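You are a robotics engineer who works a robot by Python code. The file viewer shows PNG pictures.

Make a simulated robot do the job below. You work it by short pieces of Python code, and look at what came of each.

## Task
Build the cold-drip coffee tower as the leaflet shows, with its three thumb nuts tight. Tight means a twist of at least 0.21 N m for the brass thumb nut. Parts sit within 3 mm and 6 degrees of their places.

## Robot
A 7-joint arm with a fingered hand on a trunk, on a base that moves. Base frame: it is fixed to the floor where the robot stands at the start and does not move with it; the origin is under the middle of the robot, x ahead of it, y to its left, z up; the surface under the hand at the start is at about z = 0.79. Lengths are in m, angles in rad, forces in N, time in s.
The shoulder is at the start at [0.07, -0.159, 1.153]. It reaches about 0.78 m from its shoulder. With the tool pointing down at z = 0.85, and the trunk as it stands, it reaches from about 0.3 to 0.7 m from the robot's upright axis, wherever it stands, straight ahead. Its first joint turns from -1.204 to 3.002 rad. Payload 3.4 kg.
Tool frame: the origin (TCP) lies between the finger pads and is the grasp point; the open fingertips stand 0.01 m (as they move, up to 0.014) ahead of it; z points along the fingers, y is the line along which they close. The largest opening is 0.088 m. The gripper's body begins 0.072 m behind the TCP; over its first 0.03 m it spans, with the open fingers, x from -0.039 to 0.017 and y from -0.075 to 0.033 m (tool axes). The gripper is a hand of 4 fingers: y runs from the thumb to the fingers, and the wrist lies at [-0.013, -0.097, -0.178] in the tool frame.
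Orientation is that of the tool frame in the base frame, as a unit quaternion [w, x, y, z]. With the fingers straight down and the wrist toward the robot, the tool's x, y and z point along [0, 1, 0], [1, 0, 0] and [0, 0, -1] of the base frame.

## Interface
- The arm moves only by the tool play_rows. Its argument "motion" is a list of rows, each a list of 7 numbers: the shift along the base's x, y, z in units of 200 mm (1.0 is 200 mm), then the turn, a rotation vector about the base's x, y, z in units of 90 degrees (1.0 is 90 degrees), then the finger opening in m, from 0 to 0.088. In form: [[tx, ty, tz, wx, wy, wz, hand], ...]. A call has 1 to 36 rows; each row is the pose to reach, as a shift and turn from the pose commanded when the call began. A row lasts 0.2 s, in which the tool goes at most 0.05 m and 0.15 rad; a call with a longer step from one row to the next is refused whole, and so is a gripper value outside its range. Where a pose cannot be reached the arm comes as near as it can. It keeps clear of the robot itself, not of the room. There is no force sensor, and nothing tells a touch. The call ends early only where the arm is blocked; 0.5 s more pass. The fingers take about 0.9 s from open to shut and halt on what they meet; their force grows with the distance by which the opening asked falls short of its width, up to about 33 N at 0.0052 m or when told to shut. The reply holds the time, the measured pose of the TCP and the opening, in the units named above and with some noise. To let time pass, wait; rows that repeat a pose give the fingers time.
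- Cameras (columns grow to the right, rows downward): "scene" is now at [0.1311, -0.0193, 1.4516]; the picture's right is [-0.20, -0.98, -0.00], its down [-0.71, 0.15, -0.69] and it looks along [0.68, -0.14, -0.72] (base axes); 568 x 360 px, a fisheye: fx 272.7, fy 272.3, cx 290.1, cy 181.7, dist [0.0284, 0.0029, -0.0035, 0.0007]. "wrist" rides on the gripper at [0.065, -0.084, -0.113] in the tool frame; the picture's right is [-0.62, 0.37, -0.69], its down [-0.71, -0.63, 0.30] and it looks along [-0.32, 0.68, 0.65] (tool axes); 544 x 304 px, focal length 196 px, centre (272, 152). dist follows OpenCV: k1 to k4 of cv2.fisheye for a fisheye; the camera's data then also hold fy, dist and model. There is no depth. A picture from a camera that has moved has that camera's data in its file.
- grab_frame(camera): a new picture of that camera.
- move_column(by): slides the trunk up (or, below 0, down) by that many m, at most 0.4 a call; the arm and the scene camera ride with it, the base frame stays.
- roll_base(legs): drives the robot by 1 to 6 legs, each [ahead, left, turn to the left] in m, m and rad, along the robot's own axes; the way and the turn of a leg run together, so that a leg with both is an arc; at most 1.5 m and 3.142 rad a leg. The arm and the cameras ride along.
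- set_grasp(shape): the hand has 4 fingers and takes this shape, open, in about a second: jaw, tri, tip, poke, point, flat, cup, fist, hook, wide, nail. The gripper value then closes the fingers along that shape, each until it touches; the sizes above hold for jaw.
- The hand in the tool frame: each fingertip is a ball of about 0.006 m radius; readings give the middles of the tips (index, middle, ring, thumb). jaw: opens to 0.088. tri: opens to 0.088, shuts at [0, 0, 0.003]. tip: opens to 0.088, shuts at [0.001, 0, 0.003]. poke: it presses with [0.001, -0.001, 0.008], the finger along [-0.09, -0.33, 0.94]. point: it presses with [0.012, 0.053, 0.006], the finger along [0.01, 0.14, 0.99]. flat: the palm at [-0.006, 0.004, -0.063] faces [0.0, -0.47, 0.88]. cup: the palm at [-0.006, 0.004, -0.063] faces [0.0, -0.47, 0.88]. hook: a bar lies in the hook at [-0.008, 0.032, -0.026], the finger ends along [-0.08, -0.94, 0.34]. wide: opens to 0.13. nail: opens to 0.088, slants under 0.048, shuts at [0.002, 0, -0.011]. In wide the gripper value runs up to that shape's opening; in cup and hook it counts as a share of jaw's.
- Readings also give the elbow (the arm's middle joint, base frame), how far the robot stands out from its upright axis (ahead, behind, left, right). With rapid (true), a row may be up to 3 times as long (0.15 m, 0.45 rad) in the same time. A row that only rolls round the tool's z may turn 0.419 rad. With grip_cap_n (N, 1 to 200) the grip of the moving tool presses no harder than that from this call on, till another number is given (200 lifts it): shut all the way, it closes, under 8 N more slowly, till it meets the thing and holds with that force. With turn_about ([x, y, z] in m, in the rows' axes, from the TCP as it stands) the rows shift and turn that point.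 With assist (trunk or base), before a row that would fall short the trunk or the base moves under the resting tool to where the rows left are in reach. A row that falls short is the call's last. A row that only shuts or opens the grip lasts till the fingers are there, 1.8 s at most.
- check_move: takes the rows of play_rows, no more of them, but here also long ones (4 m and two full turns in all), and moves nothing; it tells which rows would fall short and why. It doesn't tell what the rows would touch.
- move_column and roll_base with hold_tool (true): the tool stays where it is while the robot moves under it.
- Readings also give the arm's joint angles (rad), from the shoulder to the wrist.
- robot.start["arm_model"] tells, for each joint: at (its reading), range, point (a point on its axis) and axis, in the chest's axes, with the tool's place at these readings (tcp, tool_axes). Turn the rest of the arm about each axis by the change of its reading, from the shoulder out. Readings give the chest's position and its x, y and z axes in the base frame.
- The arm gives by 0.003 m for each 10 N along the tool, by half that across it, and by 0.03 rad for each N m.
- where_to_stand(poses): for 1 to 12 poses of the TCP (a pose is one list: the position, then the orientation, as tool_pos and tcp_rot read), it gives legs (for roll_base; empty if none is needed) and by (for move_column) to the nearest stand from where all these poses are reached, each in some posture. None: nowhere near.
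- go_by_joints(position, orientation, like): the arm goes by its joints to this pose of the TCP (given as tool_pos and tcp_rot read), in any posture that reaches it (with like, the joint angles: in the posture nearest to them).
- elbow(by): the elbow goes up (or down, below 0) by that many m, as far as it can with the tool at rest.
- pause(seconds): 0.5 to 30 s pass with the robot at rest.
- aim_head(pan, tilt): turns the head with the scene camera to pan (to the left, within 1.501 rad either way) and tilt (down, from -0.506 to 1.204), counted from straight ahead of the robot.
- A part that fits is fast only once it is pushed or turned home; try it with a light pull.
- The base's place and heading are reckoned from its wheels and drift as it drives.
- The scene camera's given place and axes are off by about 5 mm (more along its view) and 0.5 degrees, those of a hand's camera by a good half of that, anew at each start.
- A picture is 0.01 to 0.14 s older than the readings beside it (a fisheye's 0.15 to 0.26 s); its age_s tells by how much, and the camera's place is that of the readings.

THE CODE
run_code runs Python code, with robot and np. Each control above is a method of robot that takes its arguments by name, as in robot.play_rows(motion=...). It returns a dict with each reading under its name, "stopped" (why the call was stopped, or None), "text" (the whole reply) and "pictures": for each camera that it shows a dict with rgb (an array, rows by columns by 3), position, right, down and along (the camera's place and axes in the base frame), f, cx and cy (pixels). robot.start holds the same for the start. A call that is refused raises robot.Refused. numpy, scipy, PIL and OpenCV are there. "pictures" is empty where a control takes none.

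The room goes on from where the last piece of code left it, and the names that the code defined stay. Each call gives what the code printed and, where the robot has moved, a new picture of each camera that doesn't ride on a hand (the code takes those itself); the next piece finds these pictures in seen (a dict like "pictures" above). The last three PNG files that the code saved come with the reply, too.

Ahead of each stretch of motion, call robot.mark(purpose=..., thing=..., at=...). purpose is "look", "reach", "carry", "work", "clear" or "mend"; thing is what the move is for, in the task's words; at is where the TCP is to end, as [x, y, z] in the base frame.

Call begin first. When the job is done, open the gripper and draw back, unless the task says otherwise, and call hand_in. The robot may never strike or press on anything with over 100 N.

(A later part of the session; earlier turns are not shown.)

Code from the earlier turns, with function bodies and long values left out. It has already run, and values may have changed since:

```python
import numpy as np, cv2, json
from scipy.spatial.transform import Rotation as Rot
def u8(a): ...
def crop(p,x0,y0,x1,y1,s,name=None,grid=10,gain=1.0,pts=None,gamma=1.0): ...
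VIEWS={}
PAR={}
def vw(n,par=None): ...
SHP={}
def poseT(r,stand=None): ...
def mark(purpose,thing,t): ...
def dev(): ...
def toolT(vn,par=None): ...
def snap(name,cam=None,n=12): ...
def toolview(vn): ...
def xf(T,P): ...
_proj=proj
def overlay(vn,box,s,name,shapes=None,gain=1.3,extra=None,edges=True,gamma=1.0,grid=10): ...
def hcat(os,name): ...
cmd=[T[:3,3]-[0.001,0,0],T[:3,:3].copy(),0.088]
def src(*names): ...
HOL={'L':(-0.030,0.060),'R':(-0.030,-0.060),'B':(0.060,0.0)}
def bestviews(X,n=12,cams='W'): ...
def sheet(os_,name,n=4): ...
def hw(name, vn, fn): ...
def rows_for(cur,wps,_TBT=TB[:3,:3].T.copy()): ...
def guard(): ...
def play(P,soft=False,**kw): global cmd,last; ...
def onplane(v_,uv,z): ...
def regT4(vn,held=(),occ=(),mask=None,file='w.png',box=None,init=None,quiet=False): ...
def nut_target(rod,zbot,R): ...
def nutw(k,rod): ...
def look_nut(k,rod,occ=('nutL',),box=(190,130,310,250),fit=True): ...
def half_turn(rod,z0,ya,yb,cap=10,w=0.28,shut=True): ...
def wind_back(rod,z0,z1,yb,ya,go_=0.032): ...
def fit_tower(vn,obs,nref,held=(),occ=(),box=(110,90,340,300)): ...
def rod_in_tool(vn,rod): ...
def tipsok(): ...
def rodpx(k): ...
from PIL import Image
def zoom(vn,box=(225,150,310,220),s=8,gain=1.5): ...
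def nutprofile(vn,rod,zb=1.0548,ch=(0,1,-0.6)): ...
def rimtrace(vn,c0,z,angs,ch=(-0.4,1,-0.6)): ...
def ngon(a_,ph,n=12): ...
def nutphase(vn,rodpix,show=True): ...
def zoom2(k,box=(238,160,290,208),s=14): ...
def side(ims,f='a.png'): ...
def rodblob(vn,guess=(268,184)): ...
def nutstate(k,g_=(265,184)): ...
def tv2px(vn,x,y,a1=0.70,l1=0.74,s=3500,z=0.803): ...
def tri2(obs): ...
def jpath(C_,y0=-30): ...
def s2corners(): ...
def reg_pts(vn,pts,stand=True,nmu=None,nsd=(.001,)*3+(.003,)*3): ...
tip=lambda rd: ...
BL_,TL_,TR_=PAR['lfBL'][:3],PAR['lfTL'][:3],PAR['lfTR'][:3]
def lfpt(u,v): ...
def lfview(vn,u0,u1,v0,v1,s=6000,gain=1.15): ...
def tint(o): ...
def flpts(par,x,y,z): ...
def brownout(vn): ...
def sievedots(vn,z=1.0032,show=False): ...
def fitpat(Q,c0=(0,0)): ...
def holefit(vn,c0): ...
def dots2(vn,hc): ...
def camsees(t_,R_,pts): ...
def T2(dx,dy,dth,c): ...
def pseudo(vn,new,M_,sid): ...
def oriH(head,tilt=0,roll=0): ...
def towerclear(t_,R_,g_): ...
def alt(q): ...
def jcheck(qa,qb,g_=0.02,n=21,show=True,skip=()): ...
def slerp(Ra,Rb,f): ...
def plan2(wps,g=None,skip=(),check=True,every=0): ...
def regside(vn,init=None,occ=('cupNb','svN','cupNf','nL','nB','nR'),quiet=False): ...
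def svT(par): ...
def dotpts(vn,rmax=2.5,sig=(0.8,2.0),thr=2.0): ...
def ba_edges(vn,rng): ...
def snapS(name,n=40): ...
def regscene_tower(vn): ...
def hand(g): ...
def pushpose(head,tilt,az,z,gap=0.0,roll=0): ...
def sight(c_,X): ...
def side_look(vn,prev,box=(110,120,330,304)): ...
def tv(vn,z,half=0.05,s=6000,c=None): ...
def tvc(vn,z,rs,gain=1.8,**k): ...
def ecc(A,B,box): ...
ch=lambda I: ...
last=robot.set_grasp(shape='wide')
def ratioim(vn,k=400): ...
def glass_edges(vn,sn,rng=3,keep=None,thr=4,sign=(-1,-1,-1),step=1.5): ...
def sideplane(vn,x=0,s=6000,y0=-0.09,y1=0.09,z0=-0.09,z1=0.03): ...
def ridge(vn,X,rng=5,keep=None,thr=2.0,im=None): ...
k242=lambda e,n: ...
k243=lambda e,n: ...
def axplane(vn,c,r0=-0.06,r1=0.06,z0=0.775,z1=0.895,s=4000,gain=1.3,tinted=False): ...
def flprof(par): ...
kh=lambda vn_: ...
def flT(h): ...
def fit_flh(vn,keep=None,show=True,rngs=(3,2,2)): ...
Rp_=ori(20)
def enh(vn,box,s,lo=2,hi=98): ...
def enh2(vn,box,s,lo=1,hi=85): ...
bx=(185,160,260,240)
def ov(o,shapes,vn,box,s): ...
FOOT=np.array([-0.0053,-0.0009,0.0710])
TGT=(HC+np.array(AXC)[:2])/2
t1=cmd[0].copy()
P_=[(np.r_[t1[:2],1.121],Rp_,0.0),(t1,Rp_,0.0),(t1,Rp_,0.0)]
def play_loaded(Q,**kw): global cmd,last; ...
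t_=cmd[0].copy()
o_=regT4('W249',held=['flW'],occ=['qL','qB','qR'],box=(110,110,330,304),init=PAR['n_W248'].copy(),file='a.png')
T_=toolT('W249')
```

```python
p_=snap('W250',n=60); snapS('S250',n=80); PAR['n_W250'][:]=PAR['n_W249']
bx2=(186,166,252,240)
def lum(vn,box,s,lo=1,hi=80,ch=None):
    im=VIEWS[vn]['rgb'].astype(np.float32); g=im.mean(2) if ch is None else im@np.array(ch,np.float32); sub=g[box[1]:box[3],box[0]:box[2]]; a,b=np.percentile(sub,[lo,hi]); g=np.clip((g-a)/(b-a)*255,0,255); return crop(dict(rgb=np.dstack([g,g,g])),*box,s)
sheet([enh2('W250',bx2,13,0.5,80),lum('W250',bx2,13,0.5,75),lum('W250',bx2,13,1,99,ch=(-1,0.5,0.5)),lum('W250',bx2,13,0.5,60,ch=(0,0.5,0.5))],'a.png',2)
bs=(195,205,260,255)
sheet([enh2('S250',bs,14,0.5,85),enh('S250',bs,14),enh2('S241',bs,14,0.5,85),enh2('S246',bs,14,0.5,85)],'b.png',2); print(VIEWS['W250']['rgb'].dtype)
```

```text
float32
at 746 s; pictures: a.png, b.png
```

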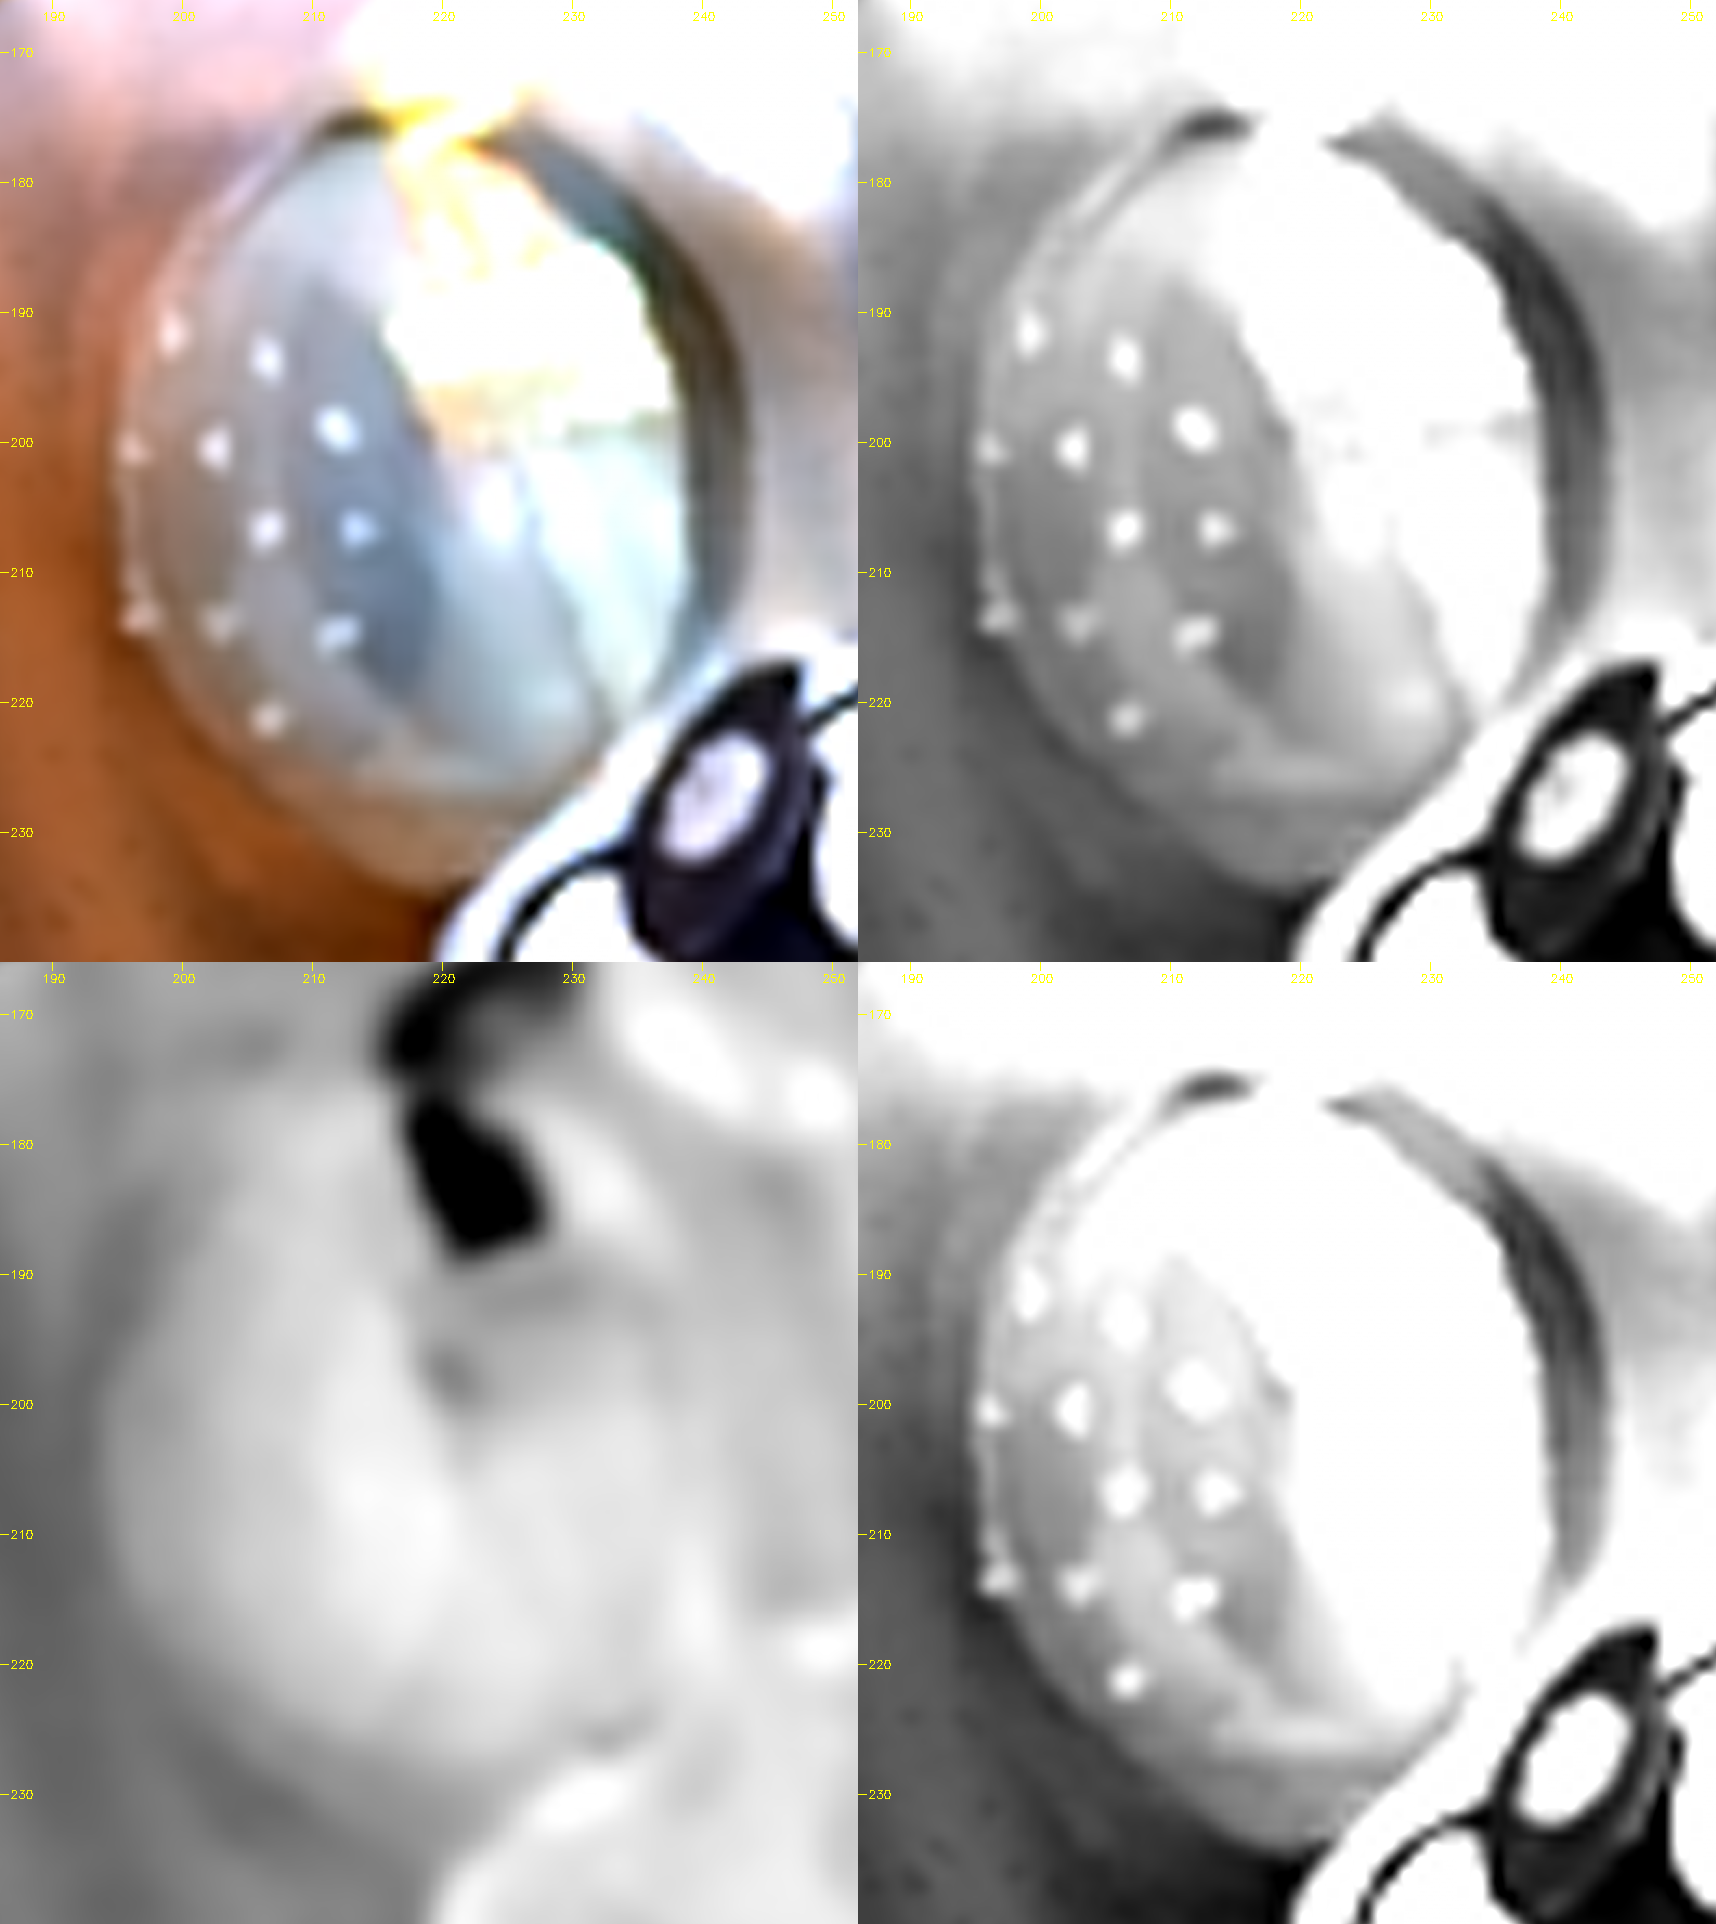

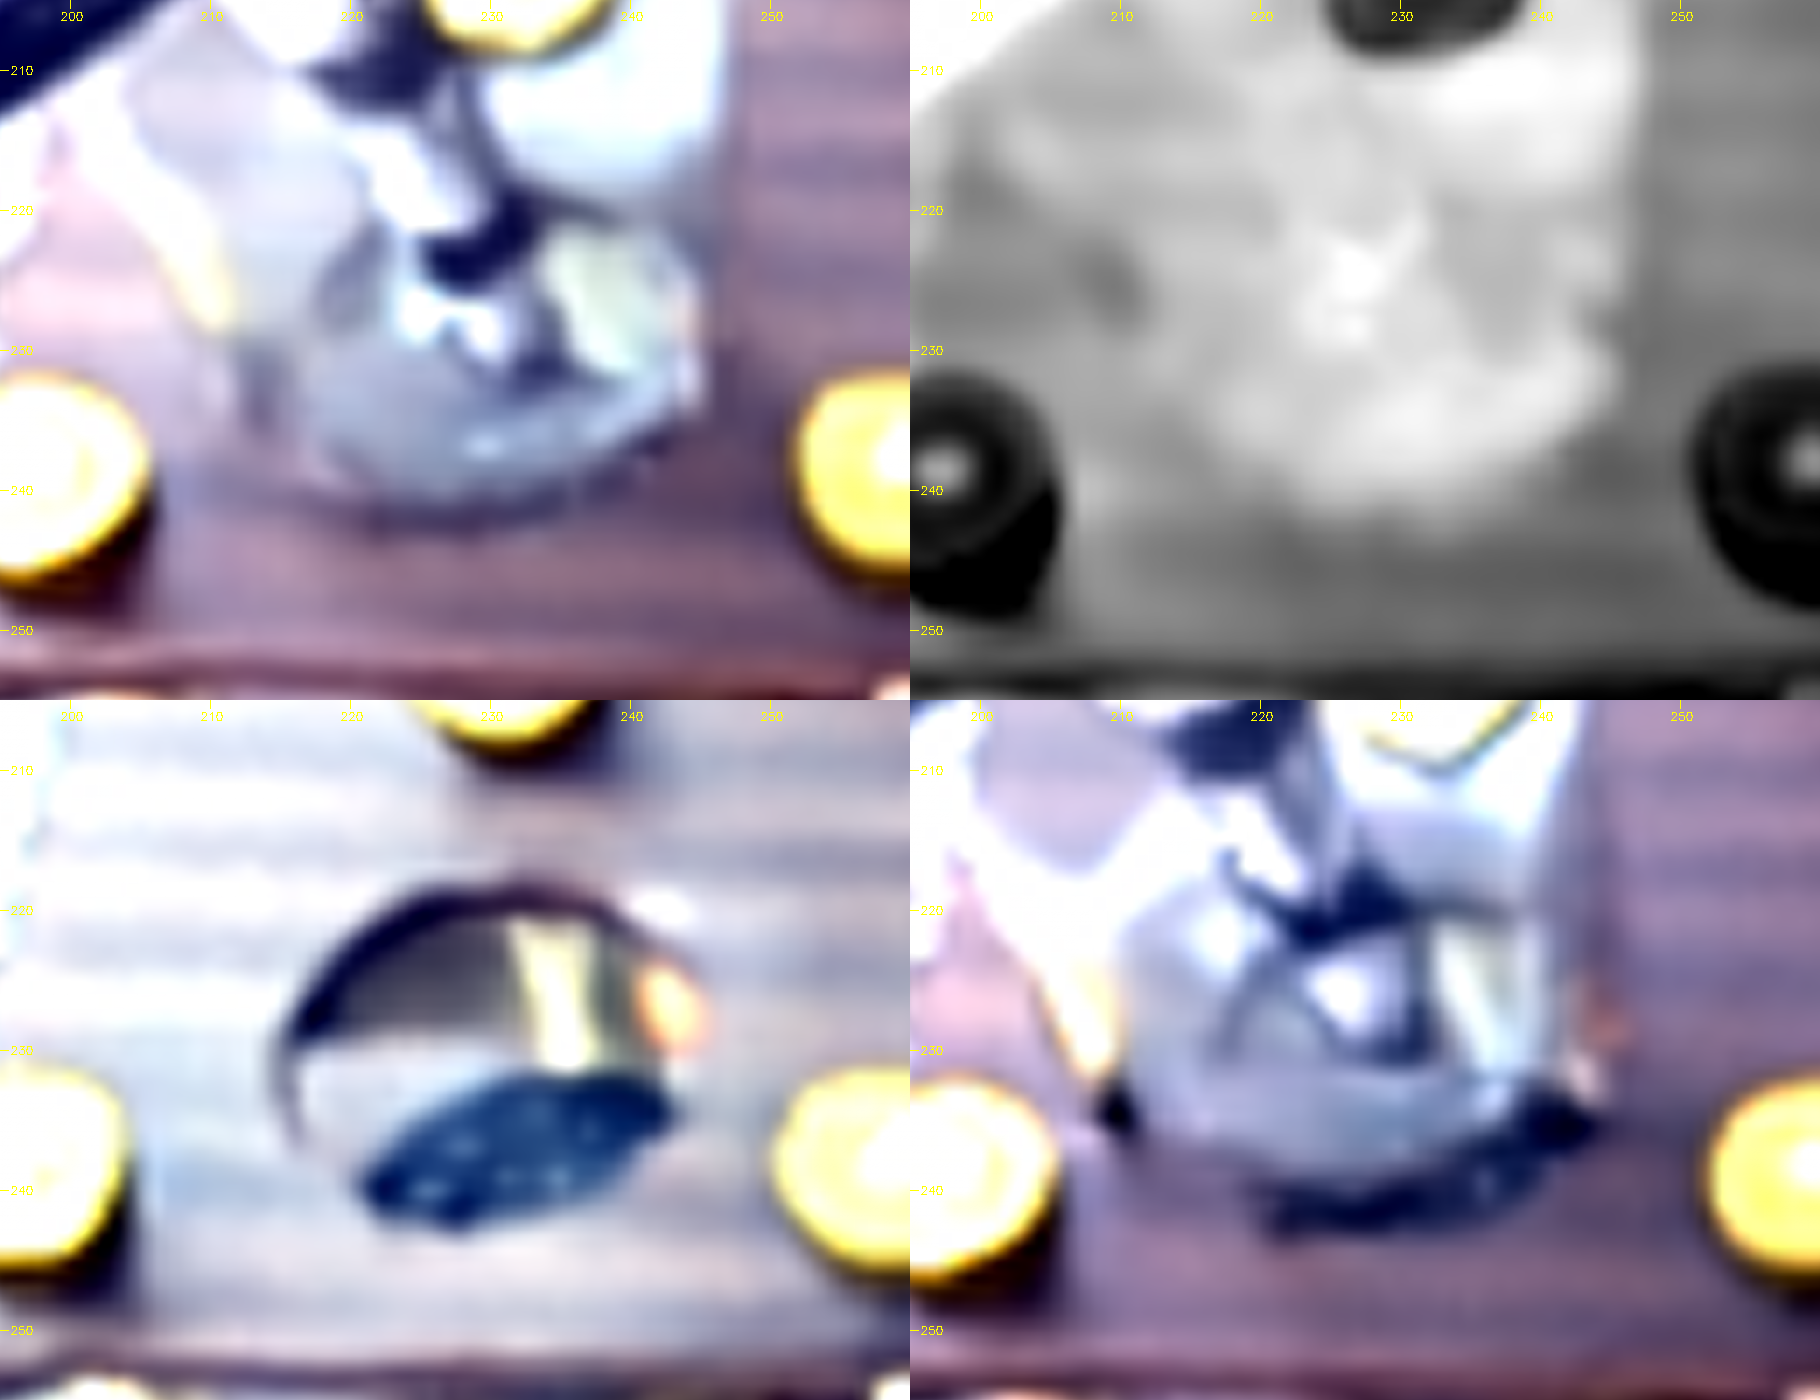

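```python
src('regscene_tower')
def shelfplane(vn,z=1.0531,half=0.045,s=9000,mode=0,rings=(0.0298,),cen=None,lo=0.5,hi=80):
    c=TGT if cen is None else cen; v_=vw(vn); n=int(2*half*s); ii,jj=np.mgrid[:n,:n]; X=np.stack([c[0]+half-ii/s,c[1]+half-jj/s,np.full(ii.shape,z)],-1)
    uv=_proj(v_,X.reshape(-1,3)).reshape(n,n,2).astype(np.float32); o=cv2.remap(VIEWS[vn]['rgb'].astype(np.float32),uv[...,0],uv[...,1],cv2.INTER_CUBIC)
    if mode==1: o=np.dstack([(o[...,1]+o[...,2])/(2*o[...,0]+4)]*3); hi=98
    a,b=np.percentile(o.reshape(-1,3),[lo,hi],axis=0); o=u8(np.clip((o-a)/(b-a)*255,0,255)).copy()
    for r in rings:
        for a_ in np.linspace(0,2*np.pi,72,endpoint=False): cv2.circle(o,(int(n/2+r*s*np.cos(a_)),int(n/2+r*s*np.sin(a_))),1,(255,0,0),-1)
    cv2.drawMarker(o,(n//2,n//2),(255,0,0),cv2.MARKER_CROSS,14,1); cv2.putText(o,vn,(5,18),0,0.6,(255,0,0),1); return o
sheet([shelfplane(v_,mode=m_,s=7000,rings=(0.0298,0.0263)) for m_ in (0,1) for v_ in ('W247','W248','W250')],'a.png',3)
```

```text
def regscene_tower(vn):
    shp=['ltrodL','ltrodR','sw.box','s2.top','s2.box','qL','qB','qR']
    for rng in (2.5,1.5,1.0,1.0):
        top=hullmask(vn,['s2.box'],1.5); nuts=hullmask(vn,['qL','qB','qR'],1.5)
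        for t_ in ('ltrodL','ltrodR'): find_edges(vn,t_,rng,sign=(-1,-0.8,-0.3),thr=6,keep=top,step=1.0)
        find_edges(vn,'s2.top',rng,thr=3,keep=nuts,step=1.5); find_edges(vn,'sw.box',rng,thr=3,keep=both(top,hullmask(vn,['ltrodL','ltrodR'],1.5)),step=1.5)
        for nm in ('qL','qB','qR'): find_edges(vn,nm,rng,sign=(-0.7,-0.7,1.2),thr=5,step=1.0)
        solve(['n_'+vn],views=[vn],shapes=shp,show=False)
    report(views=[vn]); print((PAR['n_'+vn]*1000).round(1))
at 746 s; pictures: a.png
```

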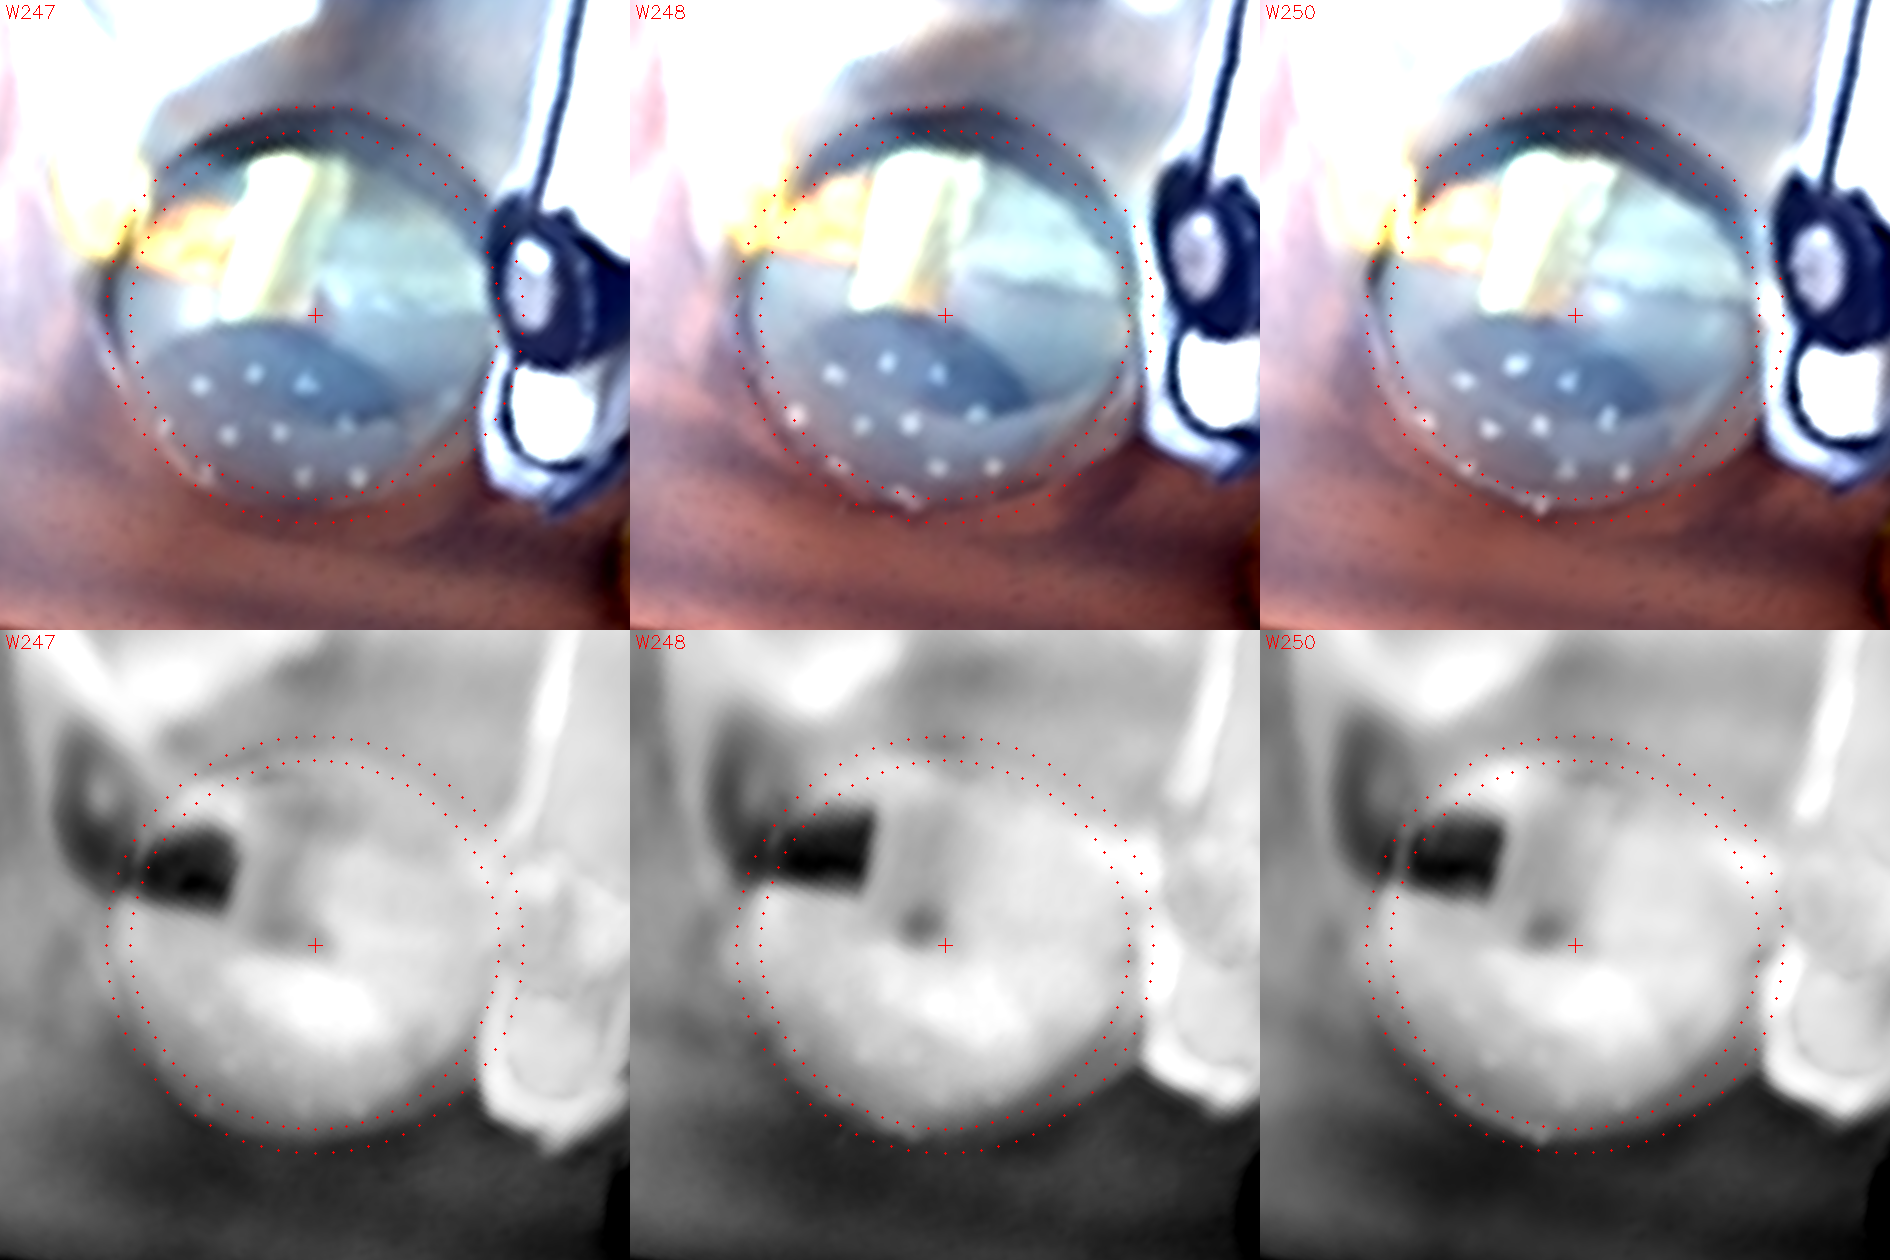

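```python
bv=[b for b in bestviews(np.r_[TGT,1.053],80) if 215<=int(b[1][1:])<=241]; print(bv)
sheet([shelfplane(b[1],s=5300,rings=(0.0298,),lo=1,hi=90) for b in bv[:8]],'a.png',4)
tv=vw('T246')
for vn_,u_ in dict(W243=(222,199.5),W244=(222.3,199.5),W245=(220.7,200),W246=(220.5,198),W248=(219.8,197.8),W250=(220.7,198)).items():
    print(vn_,[ (onplane(tv,[u_],z_)[0]*1000).round(1) for z_ in (0.0705,0.068)])
```

```text
[(0.7, 'W233', -100, 67), (0.7, 'W235', -124, 68), (0.7, 'W238', 65, -1), (0.71, 'W234', -127, 69), (0.71, 'W239', 63, -1), (0.73, 'W232', -54, 61), (0.74, 'W231', -55, 61), (0.79, 'W227', 150, 55), (0.8, 'W222', -45, 61), (0.81, 'W223', 151, 55), (0.81, 'W230', -27, 54), (0.86, 'W229', -13, 50), (0.96, 'W228', 13, 43), (0.99, 'W226', 21, 41), (1.0, 'W224', 21, 42), (1.0, 'W225', 21, 42), (1.03, 'W221', 18, 44), (1.03, 'W237', 76, 7), (1.05, 'W220', 18, 45), (1.06, 'W219', 19, 46), (1.09, 'W240', 80, 6)]
W243 [array([-5.1,  1.5, 70.5]), array([-4.2,  0.3, 68. ])]
W244 [array([-5.4,  1.7, 70.5]), array([-4.5,  0.5, 68. ])]
W245 [array([-4.3,  0.1, 70.5]), array([-3.3, -1.1, 68. ])]
W246 [array([-2.8,  1.6, 70.5]), array([-1.9,  0.4, 68. ])]
W248 [array([-2.1,  1.2, 70.5]), array([-1.2,  0. , 68. ])]
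W250 [array([-3. ,  1.7, 70.5]), array([-2.1,  0.5, 68. ])]
at 746 s; pictures: a.png
```

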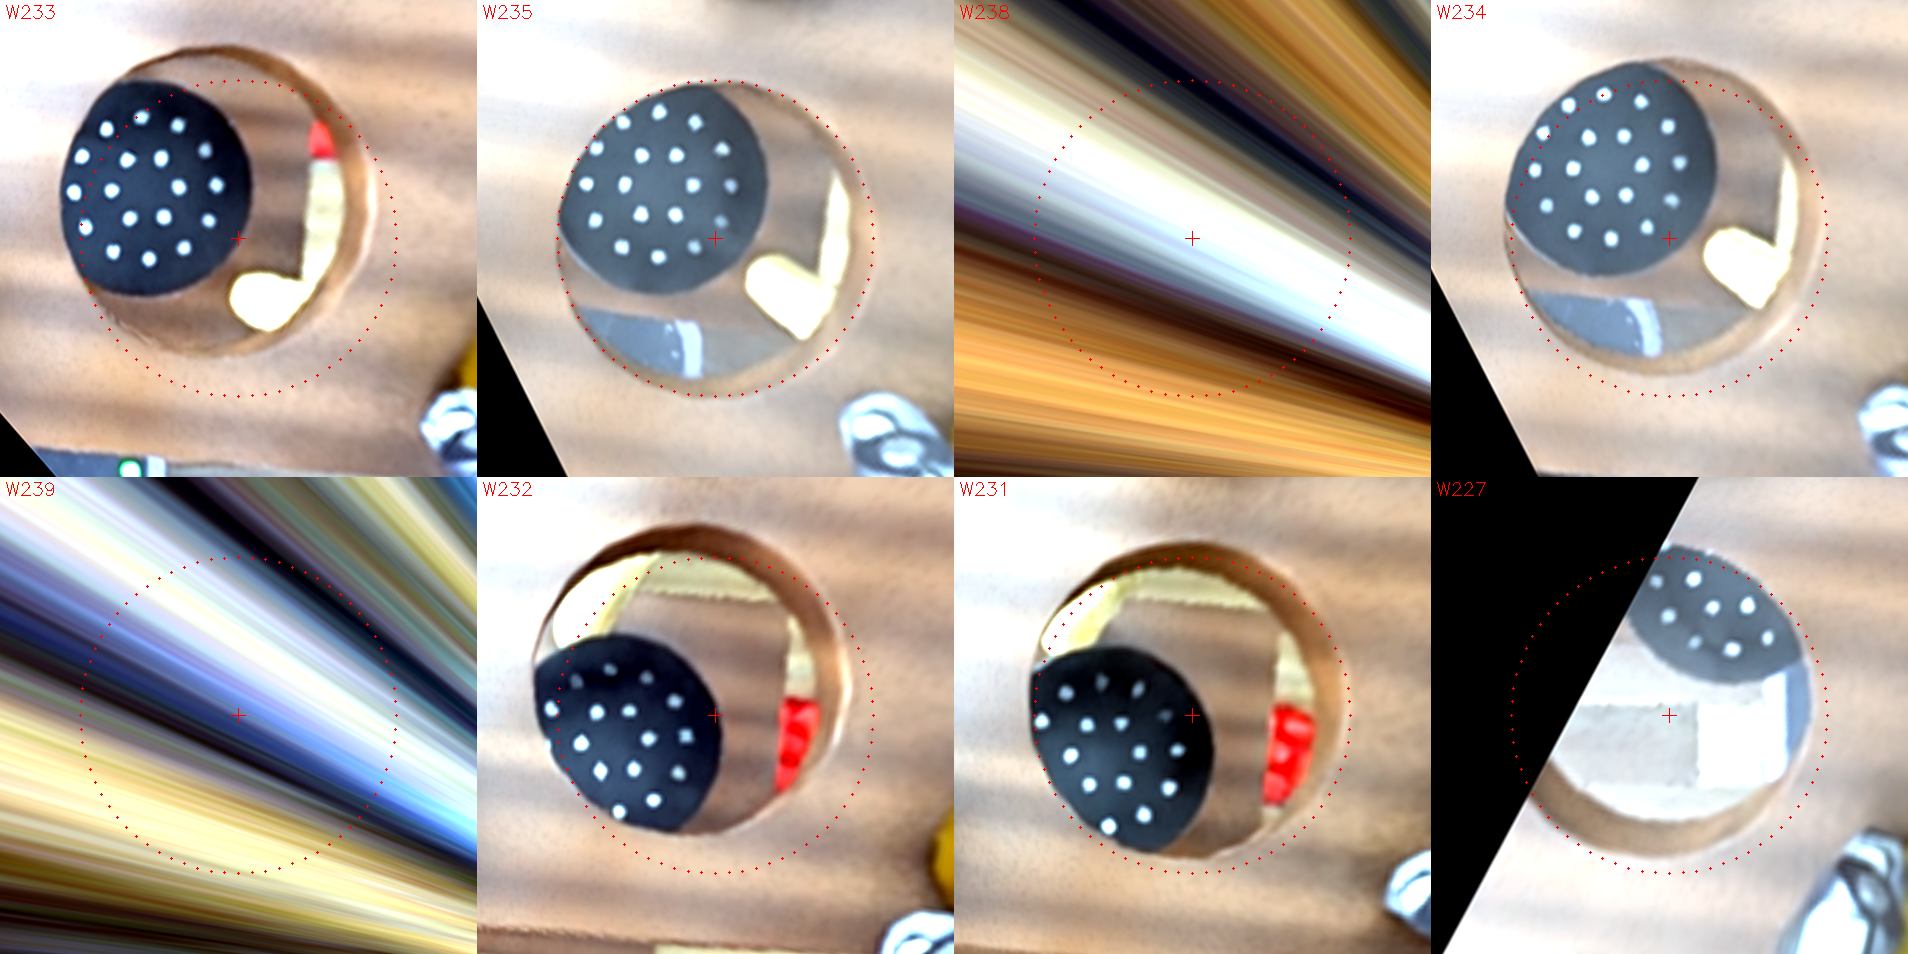

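```python
mark('mend','glass flask',cmd[0]+[-0.0008,-0.0034,0])
t_=cmd[0].copy(); d_=np.array([-0.0008,-0.0034,0]); zz=lambda p,z:np.r_[p[:2],z]
P_=[(zz(t_,1.1255),Rp_,0.0),(zz(t_+d_*0.6,1.1275),Rp_,0.0),(zz(t_+d_,1.1275),Rp_,0.0),(zz(t_+d_,1.127),Rp_,0.0)]
play(P_,grip_cap_n=10); dev()
snap('W251',n=30); hw('flW','W251',lambda par:SHP['flH'][1](par))
o_=regT4('W251',held=['flW'],occ=['qL','qB','qR'],box=(110,110,330,304),init=PAR['n_W248'].copy(),file=None)
T_=toolT('W251'); print('foot',xf(T_,FOOT),(xf(T_,FOOT)[:2]-TGT)*1000)
zf=xf(T_,FOOT)[2]
sheet([shelfplane('W251',z=z_,mode=m_,s=7000,rings=(0.0298,0.0263)) for z_ in (1.0531,zf) for m_ in (0,1)],'a.png',2)
```

```text
t 747.4 pos [ 0.5948 -0.0994  1.1278] err mm [-1.3  3.1  0.8] mrad [-4. -3.  4.] open 0.0808 stopped None
  actual [ 0.5955 -0.1     1.127 ] dev mm [-0.6  2.4 -0. ] mrad [-1.9 -2.3  3.7]
('W251', 'ltrodL') 18 mean 0.02 mad 0.06; ('W251', 'ltrodR') 21 mean 0.15 mad 0.15; ('W251', 'sw.box') 47 mean 0.02 mad 0.15; ('W251', 's2.top') 96 mean 0.03 mad 0.22; ('W251', 's2.box') 97 mean -0.10 mad 0.22; ('W251', 's2.big') 19 mean 0.39 mad 0.52; 
inl [np.int64(280), np.int64(276)] n [-1.6 -0.7 -0.1  4.1  3.6 -3.4] tool-cmd [-0.6  4.  -0.3]
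foot [ 0.59699196 -0.10398244  1.05571624] [ 0.53138793 -3.13900588]
at 748 s; pictures: scene, a.png
```

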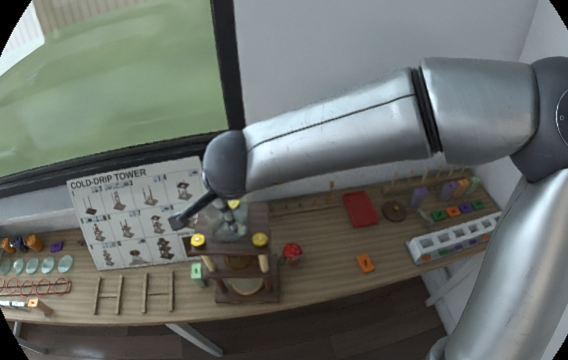

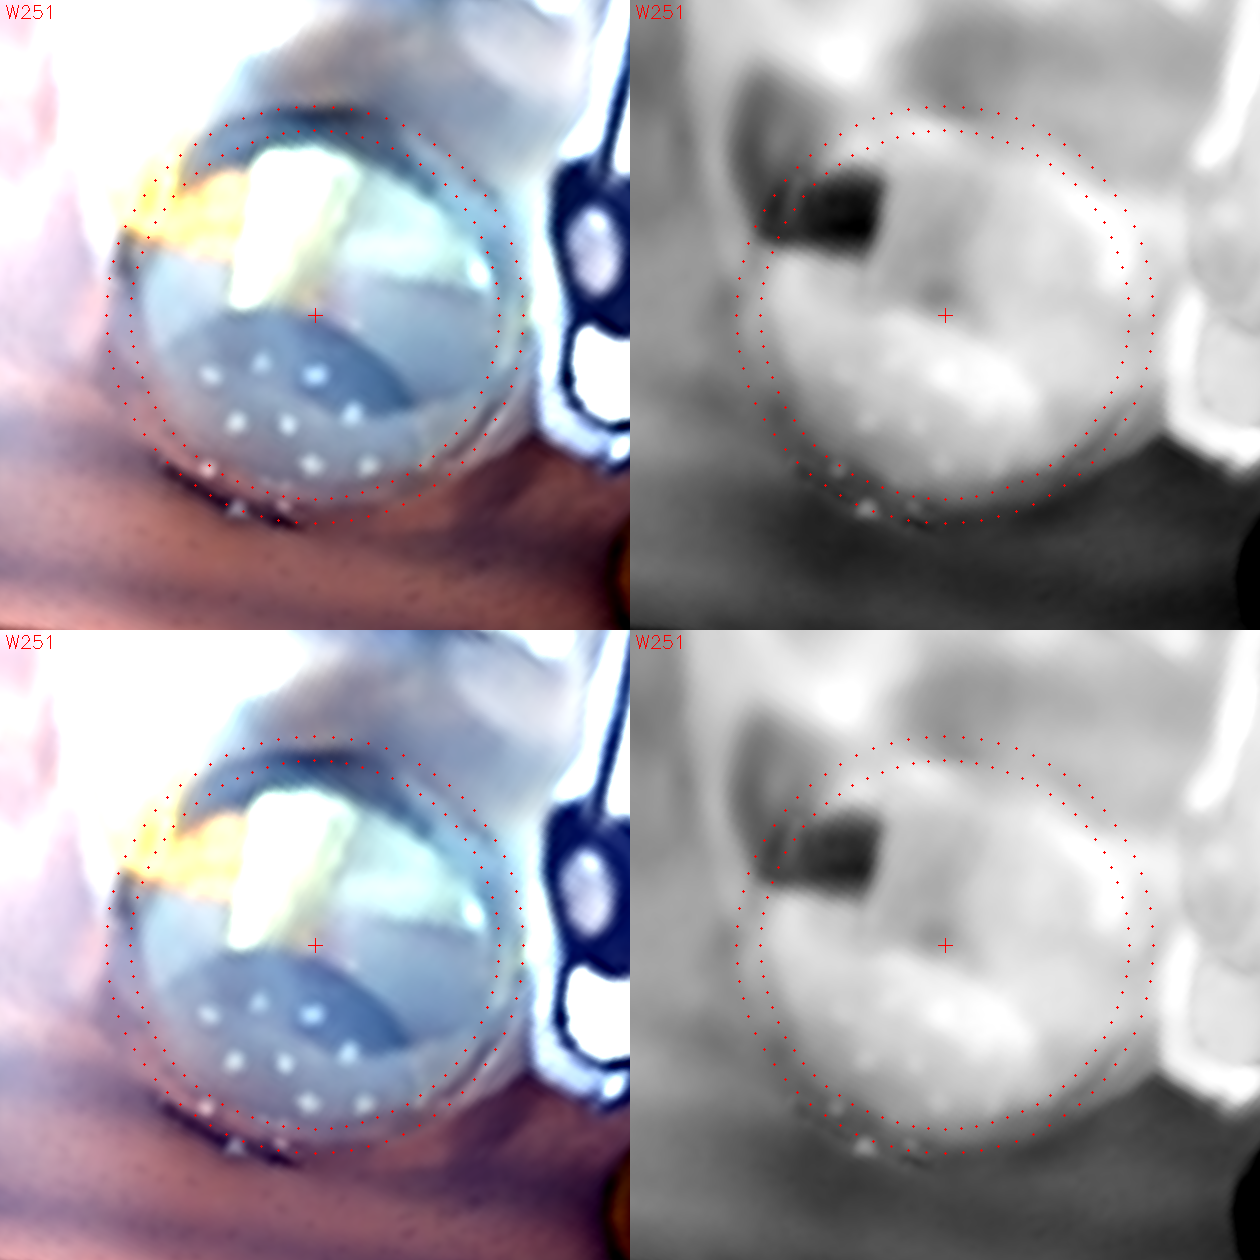

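```python
mark('carry','glass flask',cmd[0]-[0,0,0.021])
t_=cmd[0].copy()
play([(t_-[0,0,dz],Rp_,0.0) for dz in (0.002,0.0045,0.007,0.007)],grip_cap_n=10); T_=dev(); print(last['fingertips'])
snap('W252',n=30); hw('flW','W252',lambda par:SHP['flH'][1](par))
o_=regT4('W252',held=['flW'],occ=['qL','qB','qR'],box=(110,110,330,304),init=PAR['n_W251'].copy(),file=None)
T_=toolT('W252'); print('foot',xf(T_,FOOT),(xf(T_,FOOT)[:2]-TGT)*1000)
zf=xf(T_,FOOT)[2]
sheet([shelfplane('W252',z=z_,mode=m_,s=7000,rings=(0.0298,0.0263)) for z_ in (1.0531,zf) for m_ in (0,1)],'a.png',2)
```

```text
t 748.5 pos [ 0.5946 -0.0976  1.125 ] err mm [-1.5  4.9  5. ] mrad [ 1. -7.  7.] open 0.0805 stopped None
  actual [ 0.595  -0.0974  1.1239] dev mm [-1.1  5.1  3.9] mrad [ 0.1 -6.9  6.1]
[[0.0055, 0.0493, 0.0019], [-0.0091, 0.0453, 0.0036], [-0.0235, 0.0416, 0.0006], [0.0014, -0.0474, 0.0023]]
('W252', 'ltrodL') 19 mean -0.10 mad 0.23; ('W252', 'ltrodR') 22 mean 0.15 mad 0.15; ('W252', 'sw.box') 52 mean 0.02 mad 0.15; ('W252', 's2.top') 96 mean -0.10 mad 0.22; ('W252', 's2.box') 98 mean -0.22 mad 0.22; ('W252', 's2.big') 2 [0.1 0.8]; 
inl [np.int64(272), np.int64(272)] n [-1.4 -0.8 -0.2  0.1  4.8 -5.2] tool-cmd [-1.3  6.1  3.9]
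foot [ 0.59661065 -0.10205371  1.05296413] [ 0.15007593 -1.21027151]
at 748 s; pictures: scene, a.png
```

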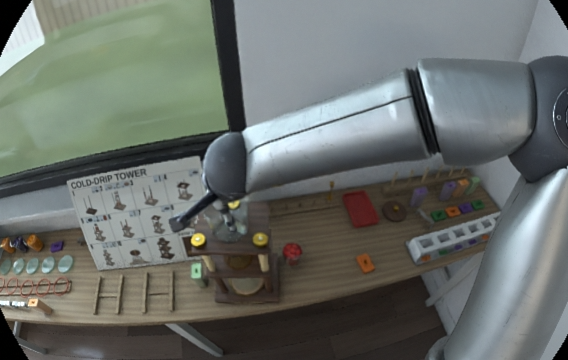

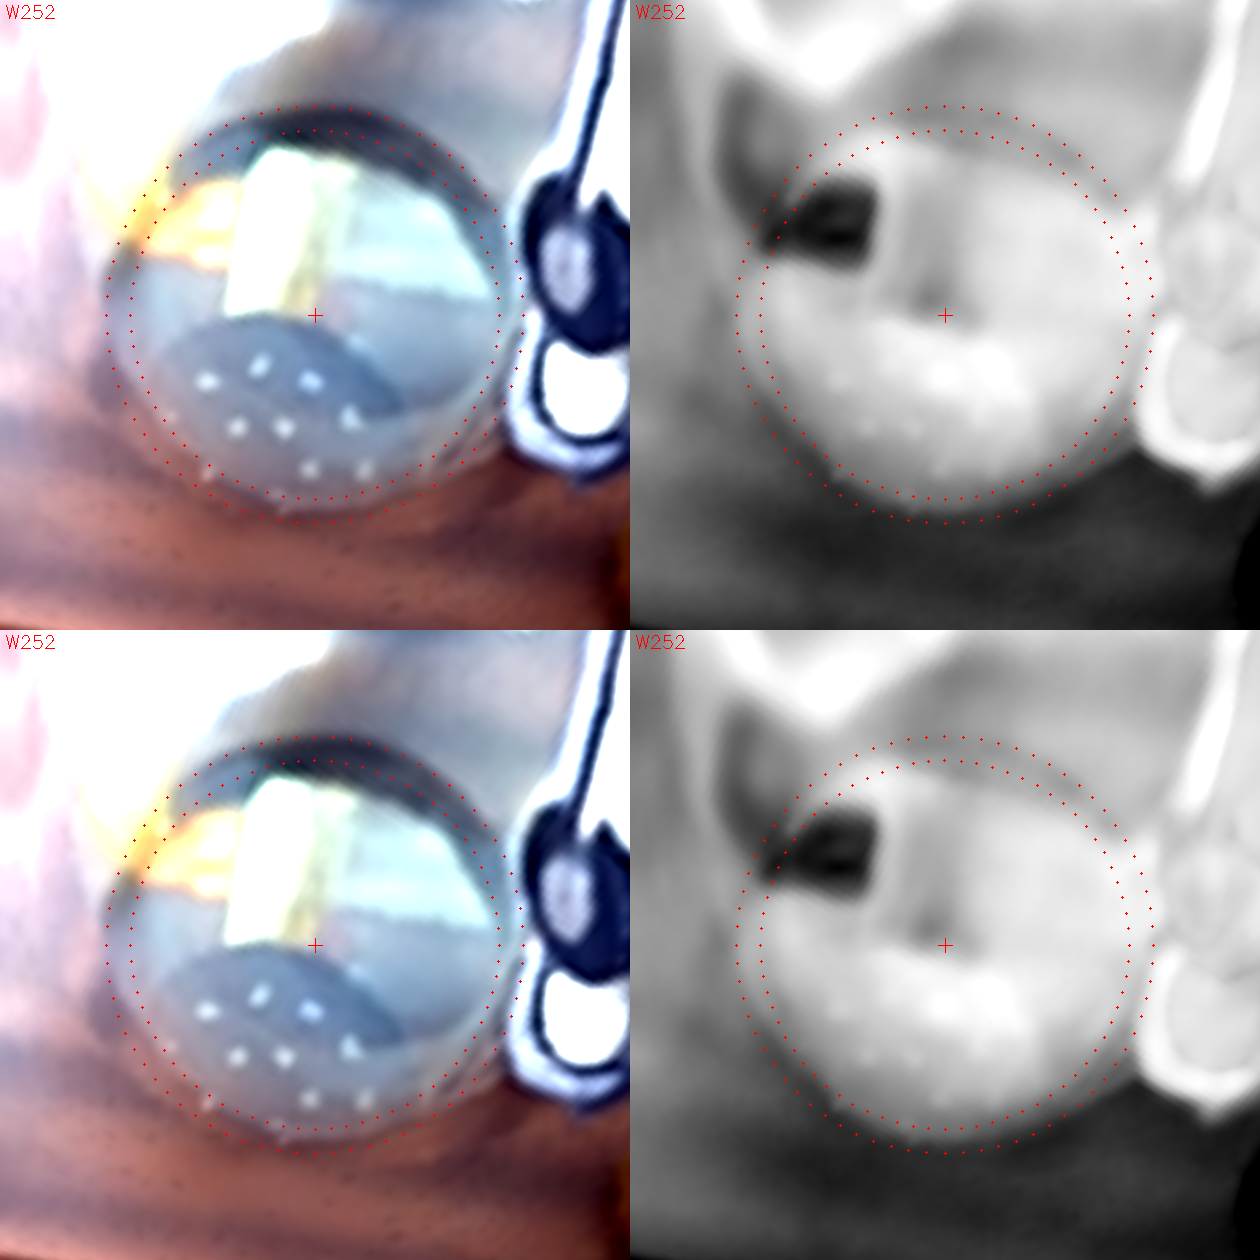

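```python
print([k for k in SHP if k.startswith(('s1','s2','sw','sh'))]); 
for k in SHP:
    if k.startswith(('s1','s2','sw','sh')): print(k,SHP[k][0])
print({k:PAR[k].round(4) for k in PAR if k.startswith(('s1','s2','sw','sh','hol','cup'))}, HOL)
print(bestviews(TL_+0.62*(TR_-TL_)+0.85*(BL_-TL_),14))
print(bestviews(np.array([0.60,0.10,0.81]),10),bestviews(np.array([0.60,0.27,0.81]),10))
```

```text
['sh1.top', 'sh1.box', 'sh1.big', 'sh1.L', 'sh1.R', 'sh1.B', 'sh2.top', 'sh2.box', 'sh2.big', 'sh2.L', 'sh2.R', 'sh2.B', 'sw.top', 'sw.box', 'sw.big', 'sw.L', 'sw.R', 'sw.B', 's2.top', 's2.box', 's2.big', 's2.L', 's2.R', 's2.B']
sh1.top ['sh1']
sh1.box ['sh1']
sh1.big ['sh1']
sh1.L ['sh1']
sh1.R ['sh1']
sh1.B ['sh1']
sh2.top ['sh2']
sh2.box ['sh2']
sh2.big ['sh2']
sh2.L ['sh2']
sh2.R ['sh2']
sh2.B ['sh2']
sw.top ['sw']
sw.box ['sw']
sw.big ['sw']
sw.L ['sw']
sw.R ['sw']
sw.B ['sw']
s2.top ['s2']
s2.box ['s2']
s2.big ['s2']
s2.L ['s2']
s2.R ['s2']
s2.B ['s2']
{'cup': array([ 0.752 , -0.366 ,  0.021 ,  0.026 ,  0.012 ,  0.0315,  0.036 ,
        0.027 ,  0.072 ]), 'shd': array([-0.0501,  0.0747,  0.075 ,  0.0298,  0.0097,  0.0044]), 'sh1': array([ 5.935e-01,  1.626e-01,  8.094e-01, -1.000e-04,  2.000e-04,
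       -6.300e-03]), 'sh2': array([ 5.946e-01,  3.341e-01,  8.095e-01, -0.000e+00, -1.000e-04,
       -1.210e-02]), 'sw': array([ 5.971e-01, -1.018e-01,  9.430e-01,  1.000e-04, -3.000e-04,
       -1.378e-01]), 'cupb': array([ 0.7511, -0.366 ,  0.79  ,  0.8639,  0.0268]), 'cupf': array([0.034, 0.023, 0.027]), 'cupd': array([0.0263, 0.0738, 0.0352, 0.0242, 0.0286]), 's2': array([ 0.5962, -0.1006,  1.0531, -0.0067, -0.0067, -0.1475]), 'hole': array([ 0.598 , -0.1014,  1.0516]), 'cupN': array([ 0.6   , -0.1013]), 'cupQ': array([0.026 , 0.0337, 0.9475, 0.993 ])} {'L': (-0.03, 0.06), 'R': (-0.03, -0.06), 'B': (0.06, 0.0)}
[(1.39, 'W156', 6, 19), (1.44, 'W155', 6, 23), (1.45, 'W157', 5, 23), (1.47, 'W60', -21, 17), (1.83, 'W97', 35, 49), (1.84, 'W98', 35, 49), (1.85, 'W123', 15, 61), (1.97, 'W47', 56, 17), (1.99, 'W72', 29, 42), (2.0, 'W71', 30, 41), (2.03, 'W96', 35, 54), (2.05, 'W40', 78, 16), (2.06, 'W70', 30, 43), (2.08, 'W189', 48, 59)]
[(0.92, 'W156', -2, 37), (0.99, 'W155', -1, 42), (1.0, 'W157', -2, 42), (1.42, 'W18', 43, 53), (1.44, 'W25', 39, 55), (1.47, 'W29', 40, 56), (1.57, 'W20', 32, 47), (1.58, 'W75', 37, 55), (1.62, 'W73', 38, 55), (1.62, 'W76', 38, 55)] [(0.93, 'W60', 16, 34), (1.01, 'W61', 16, 41), (1.14, 'W59', 17, 50), (1.43, 'W22', -61, 53), (1.56, 'W21', -29, 48), (2.13, 'W180', 14, 81), (2.26, 'W136', 21, 68), (2.4, 'W167', 64, 52), (2.42, 'W169', 64, 52), (2.42, 'W47', 78, 16)]
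at 748 s; pictures: none, as the robot has not moved
```

```python
os_=[]
for v_ in ('W156','W155','W18','W25'): os_.append(shelfplane(v_,z=PAR['sh1'][2],s=5300,cen=PAR['sh1'][:2],lo=1,hi=97))
for v_ in ('W60','W61','W59','W22'): os_.append(shelfplane(v_,z=PAR['sh2'][2],s=5300,cen=PAR['sh2'][:2],lo=1,hi=97))
sheet(os_,'a.png',4)
ims=[lfview(v_,0.0,0.78,0.66,1.0,5600) for v_ in ('W156','W157','W60')]; Image.fromarray(np.vstack(ims)).save('b.png'); print(ims[0].shape)
```

```text
(572, 1847, 3)
at 748 s; pictures: a.png, b.png
```

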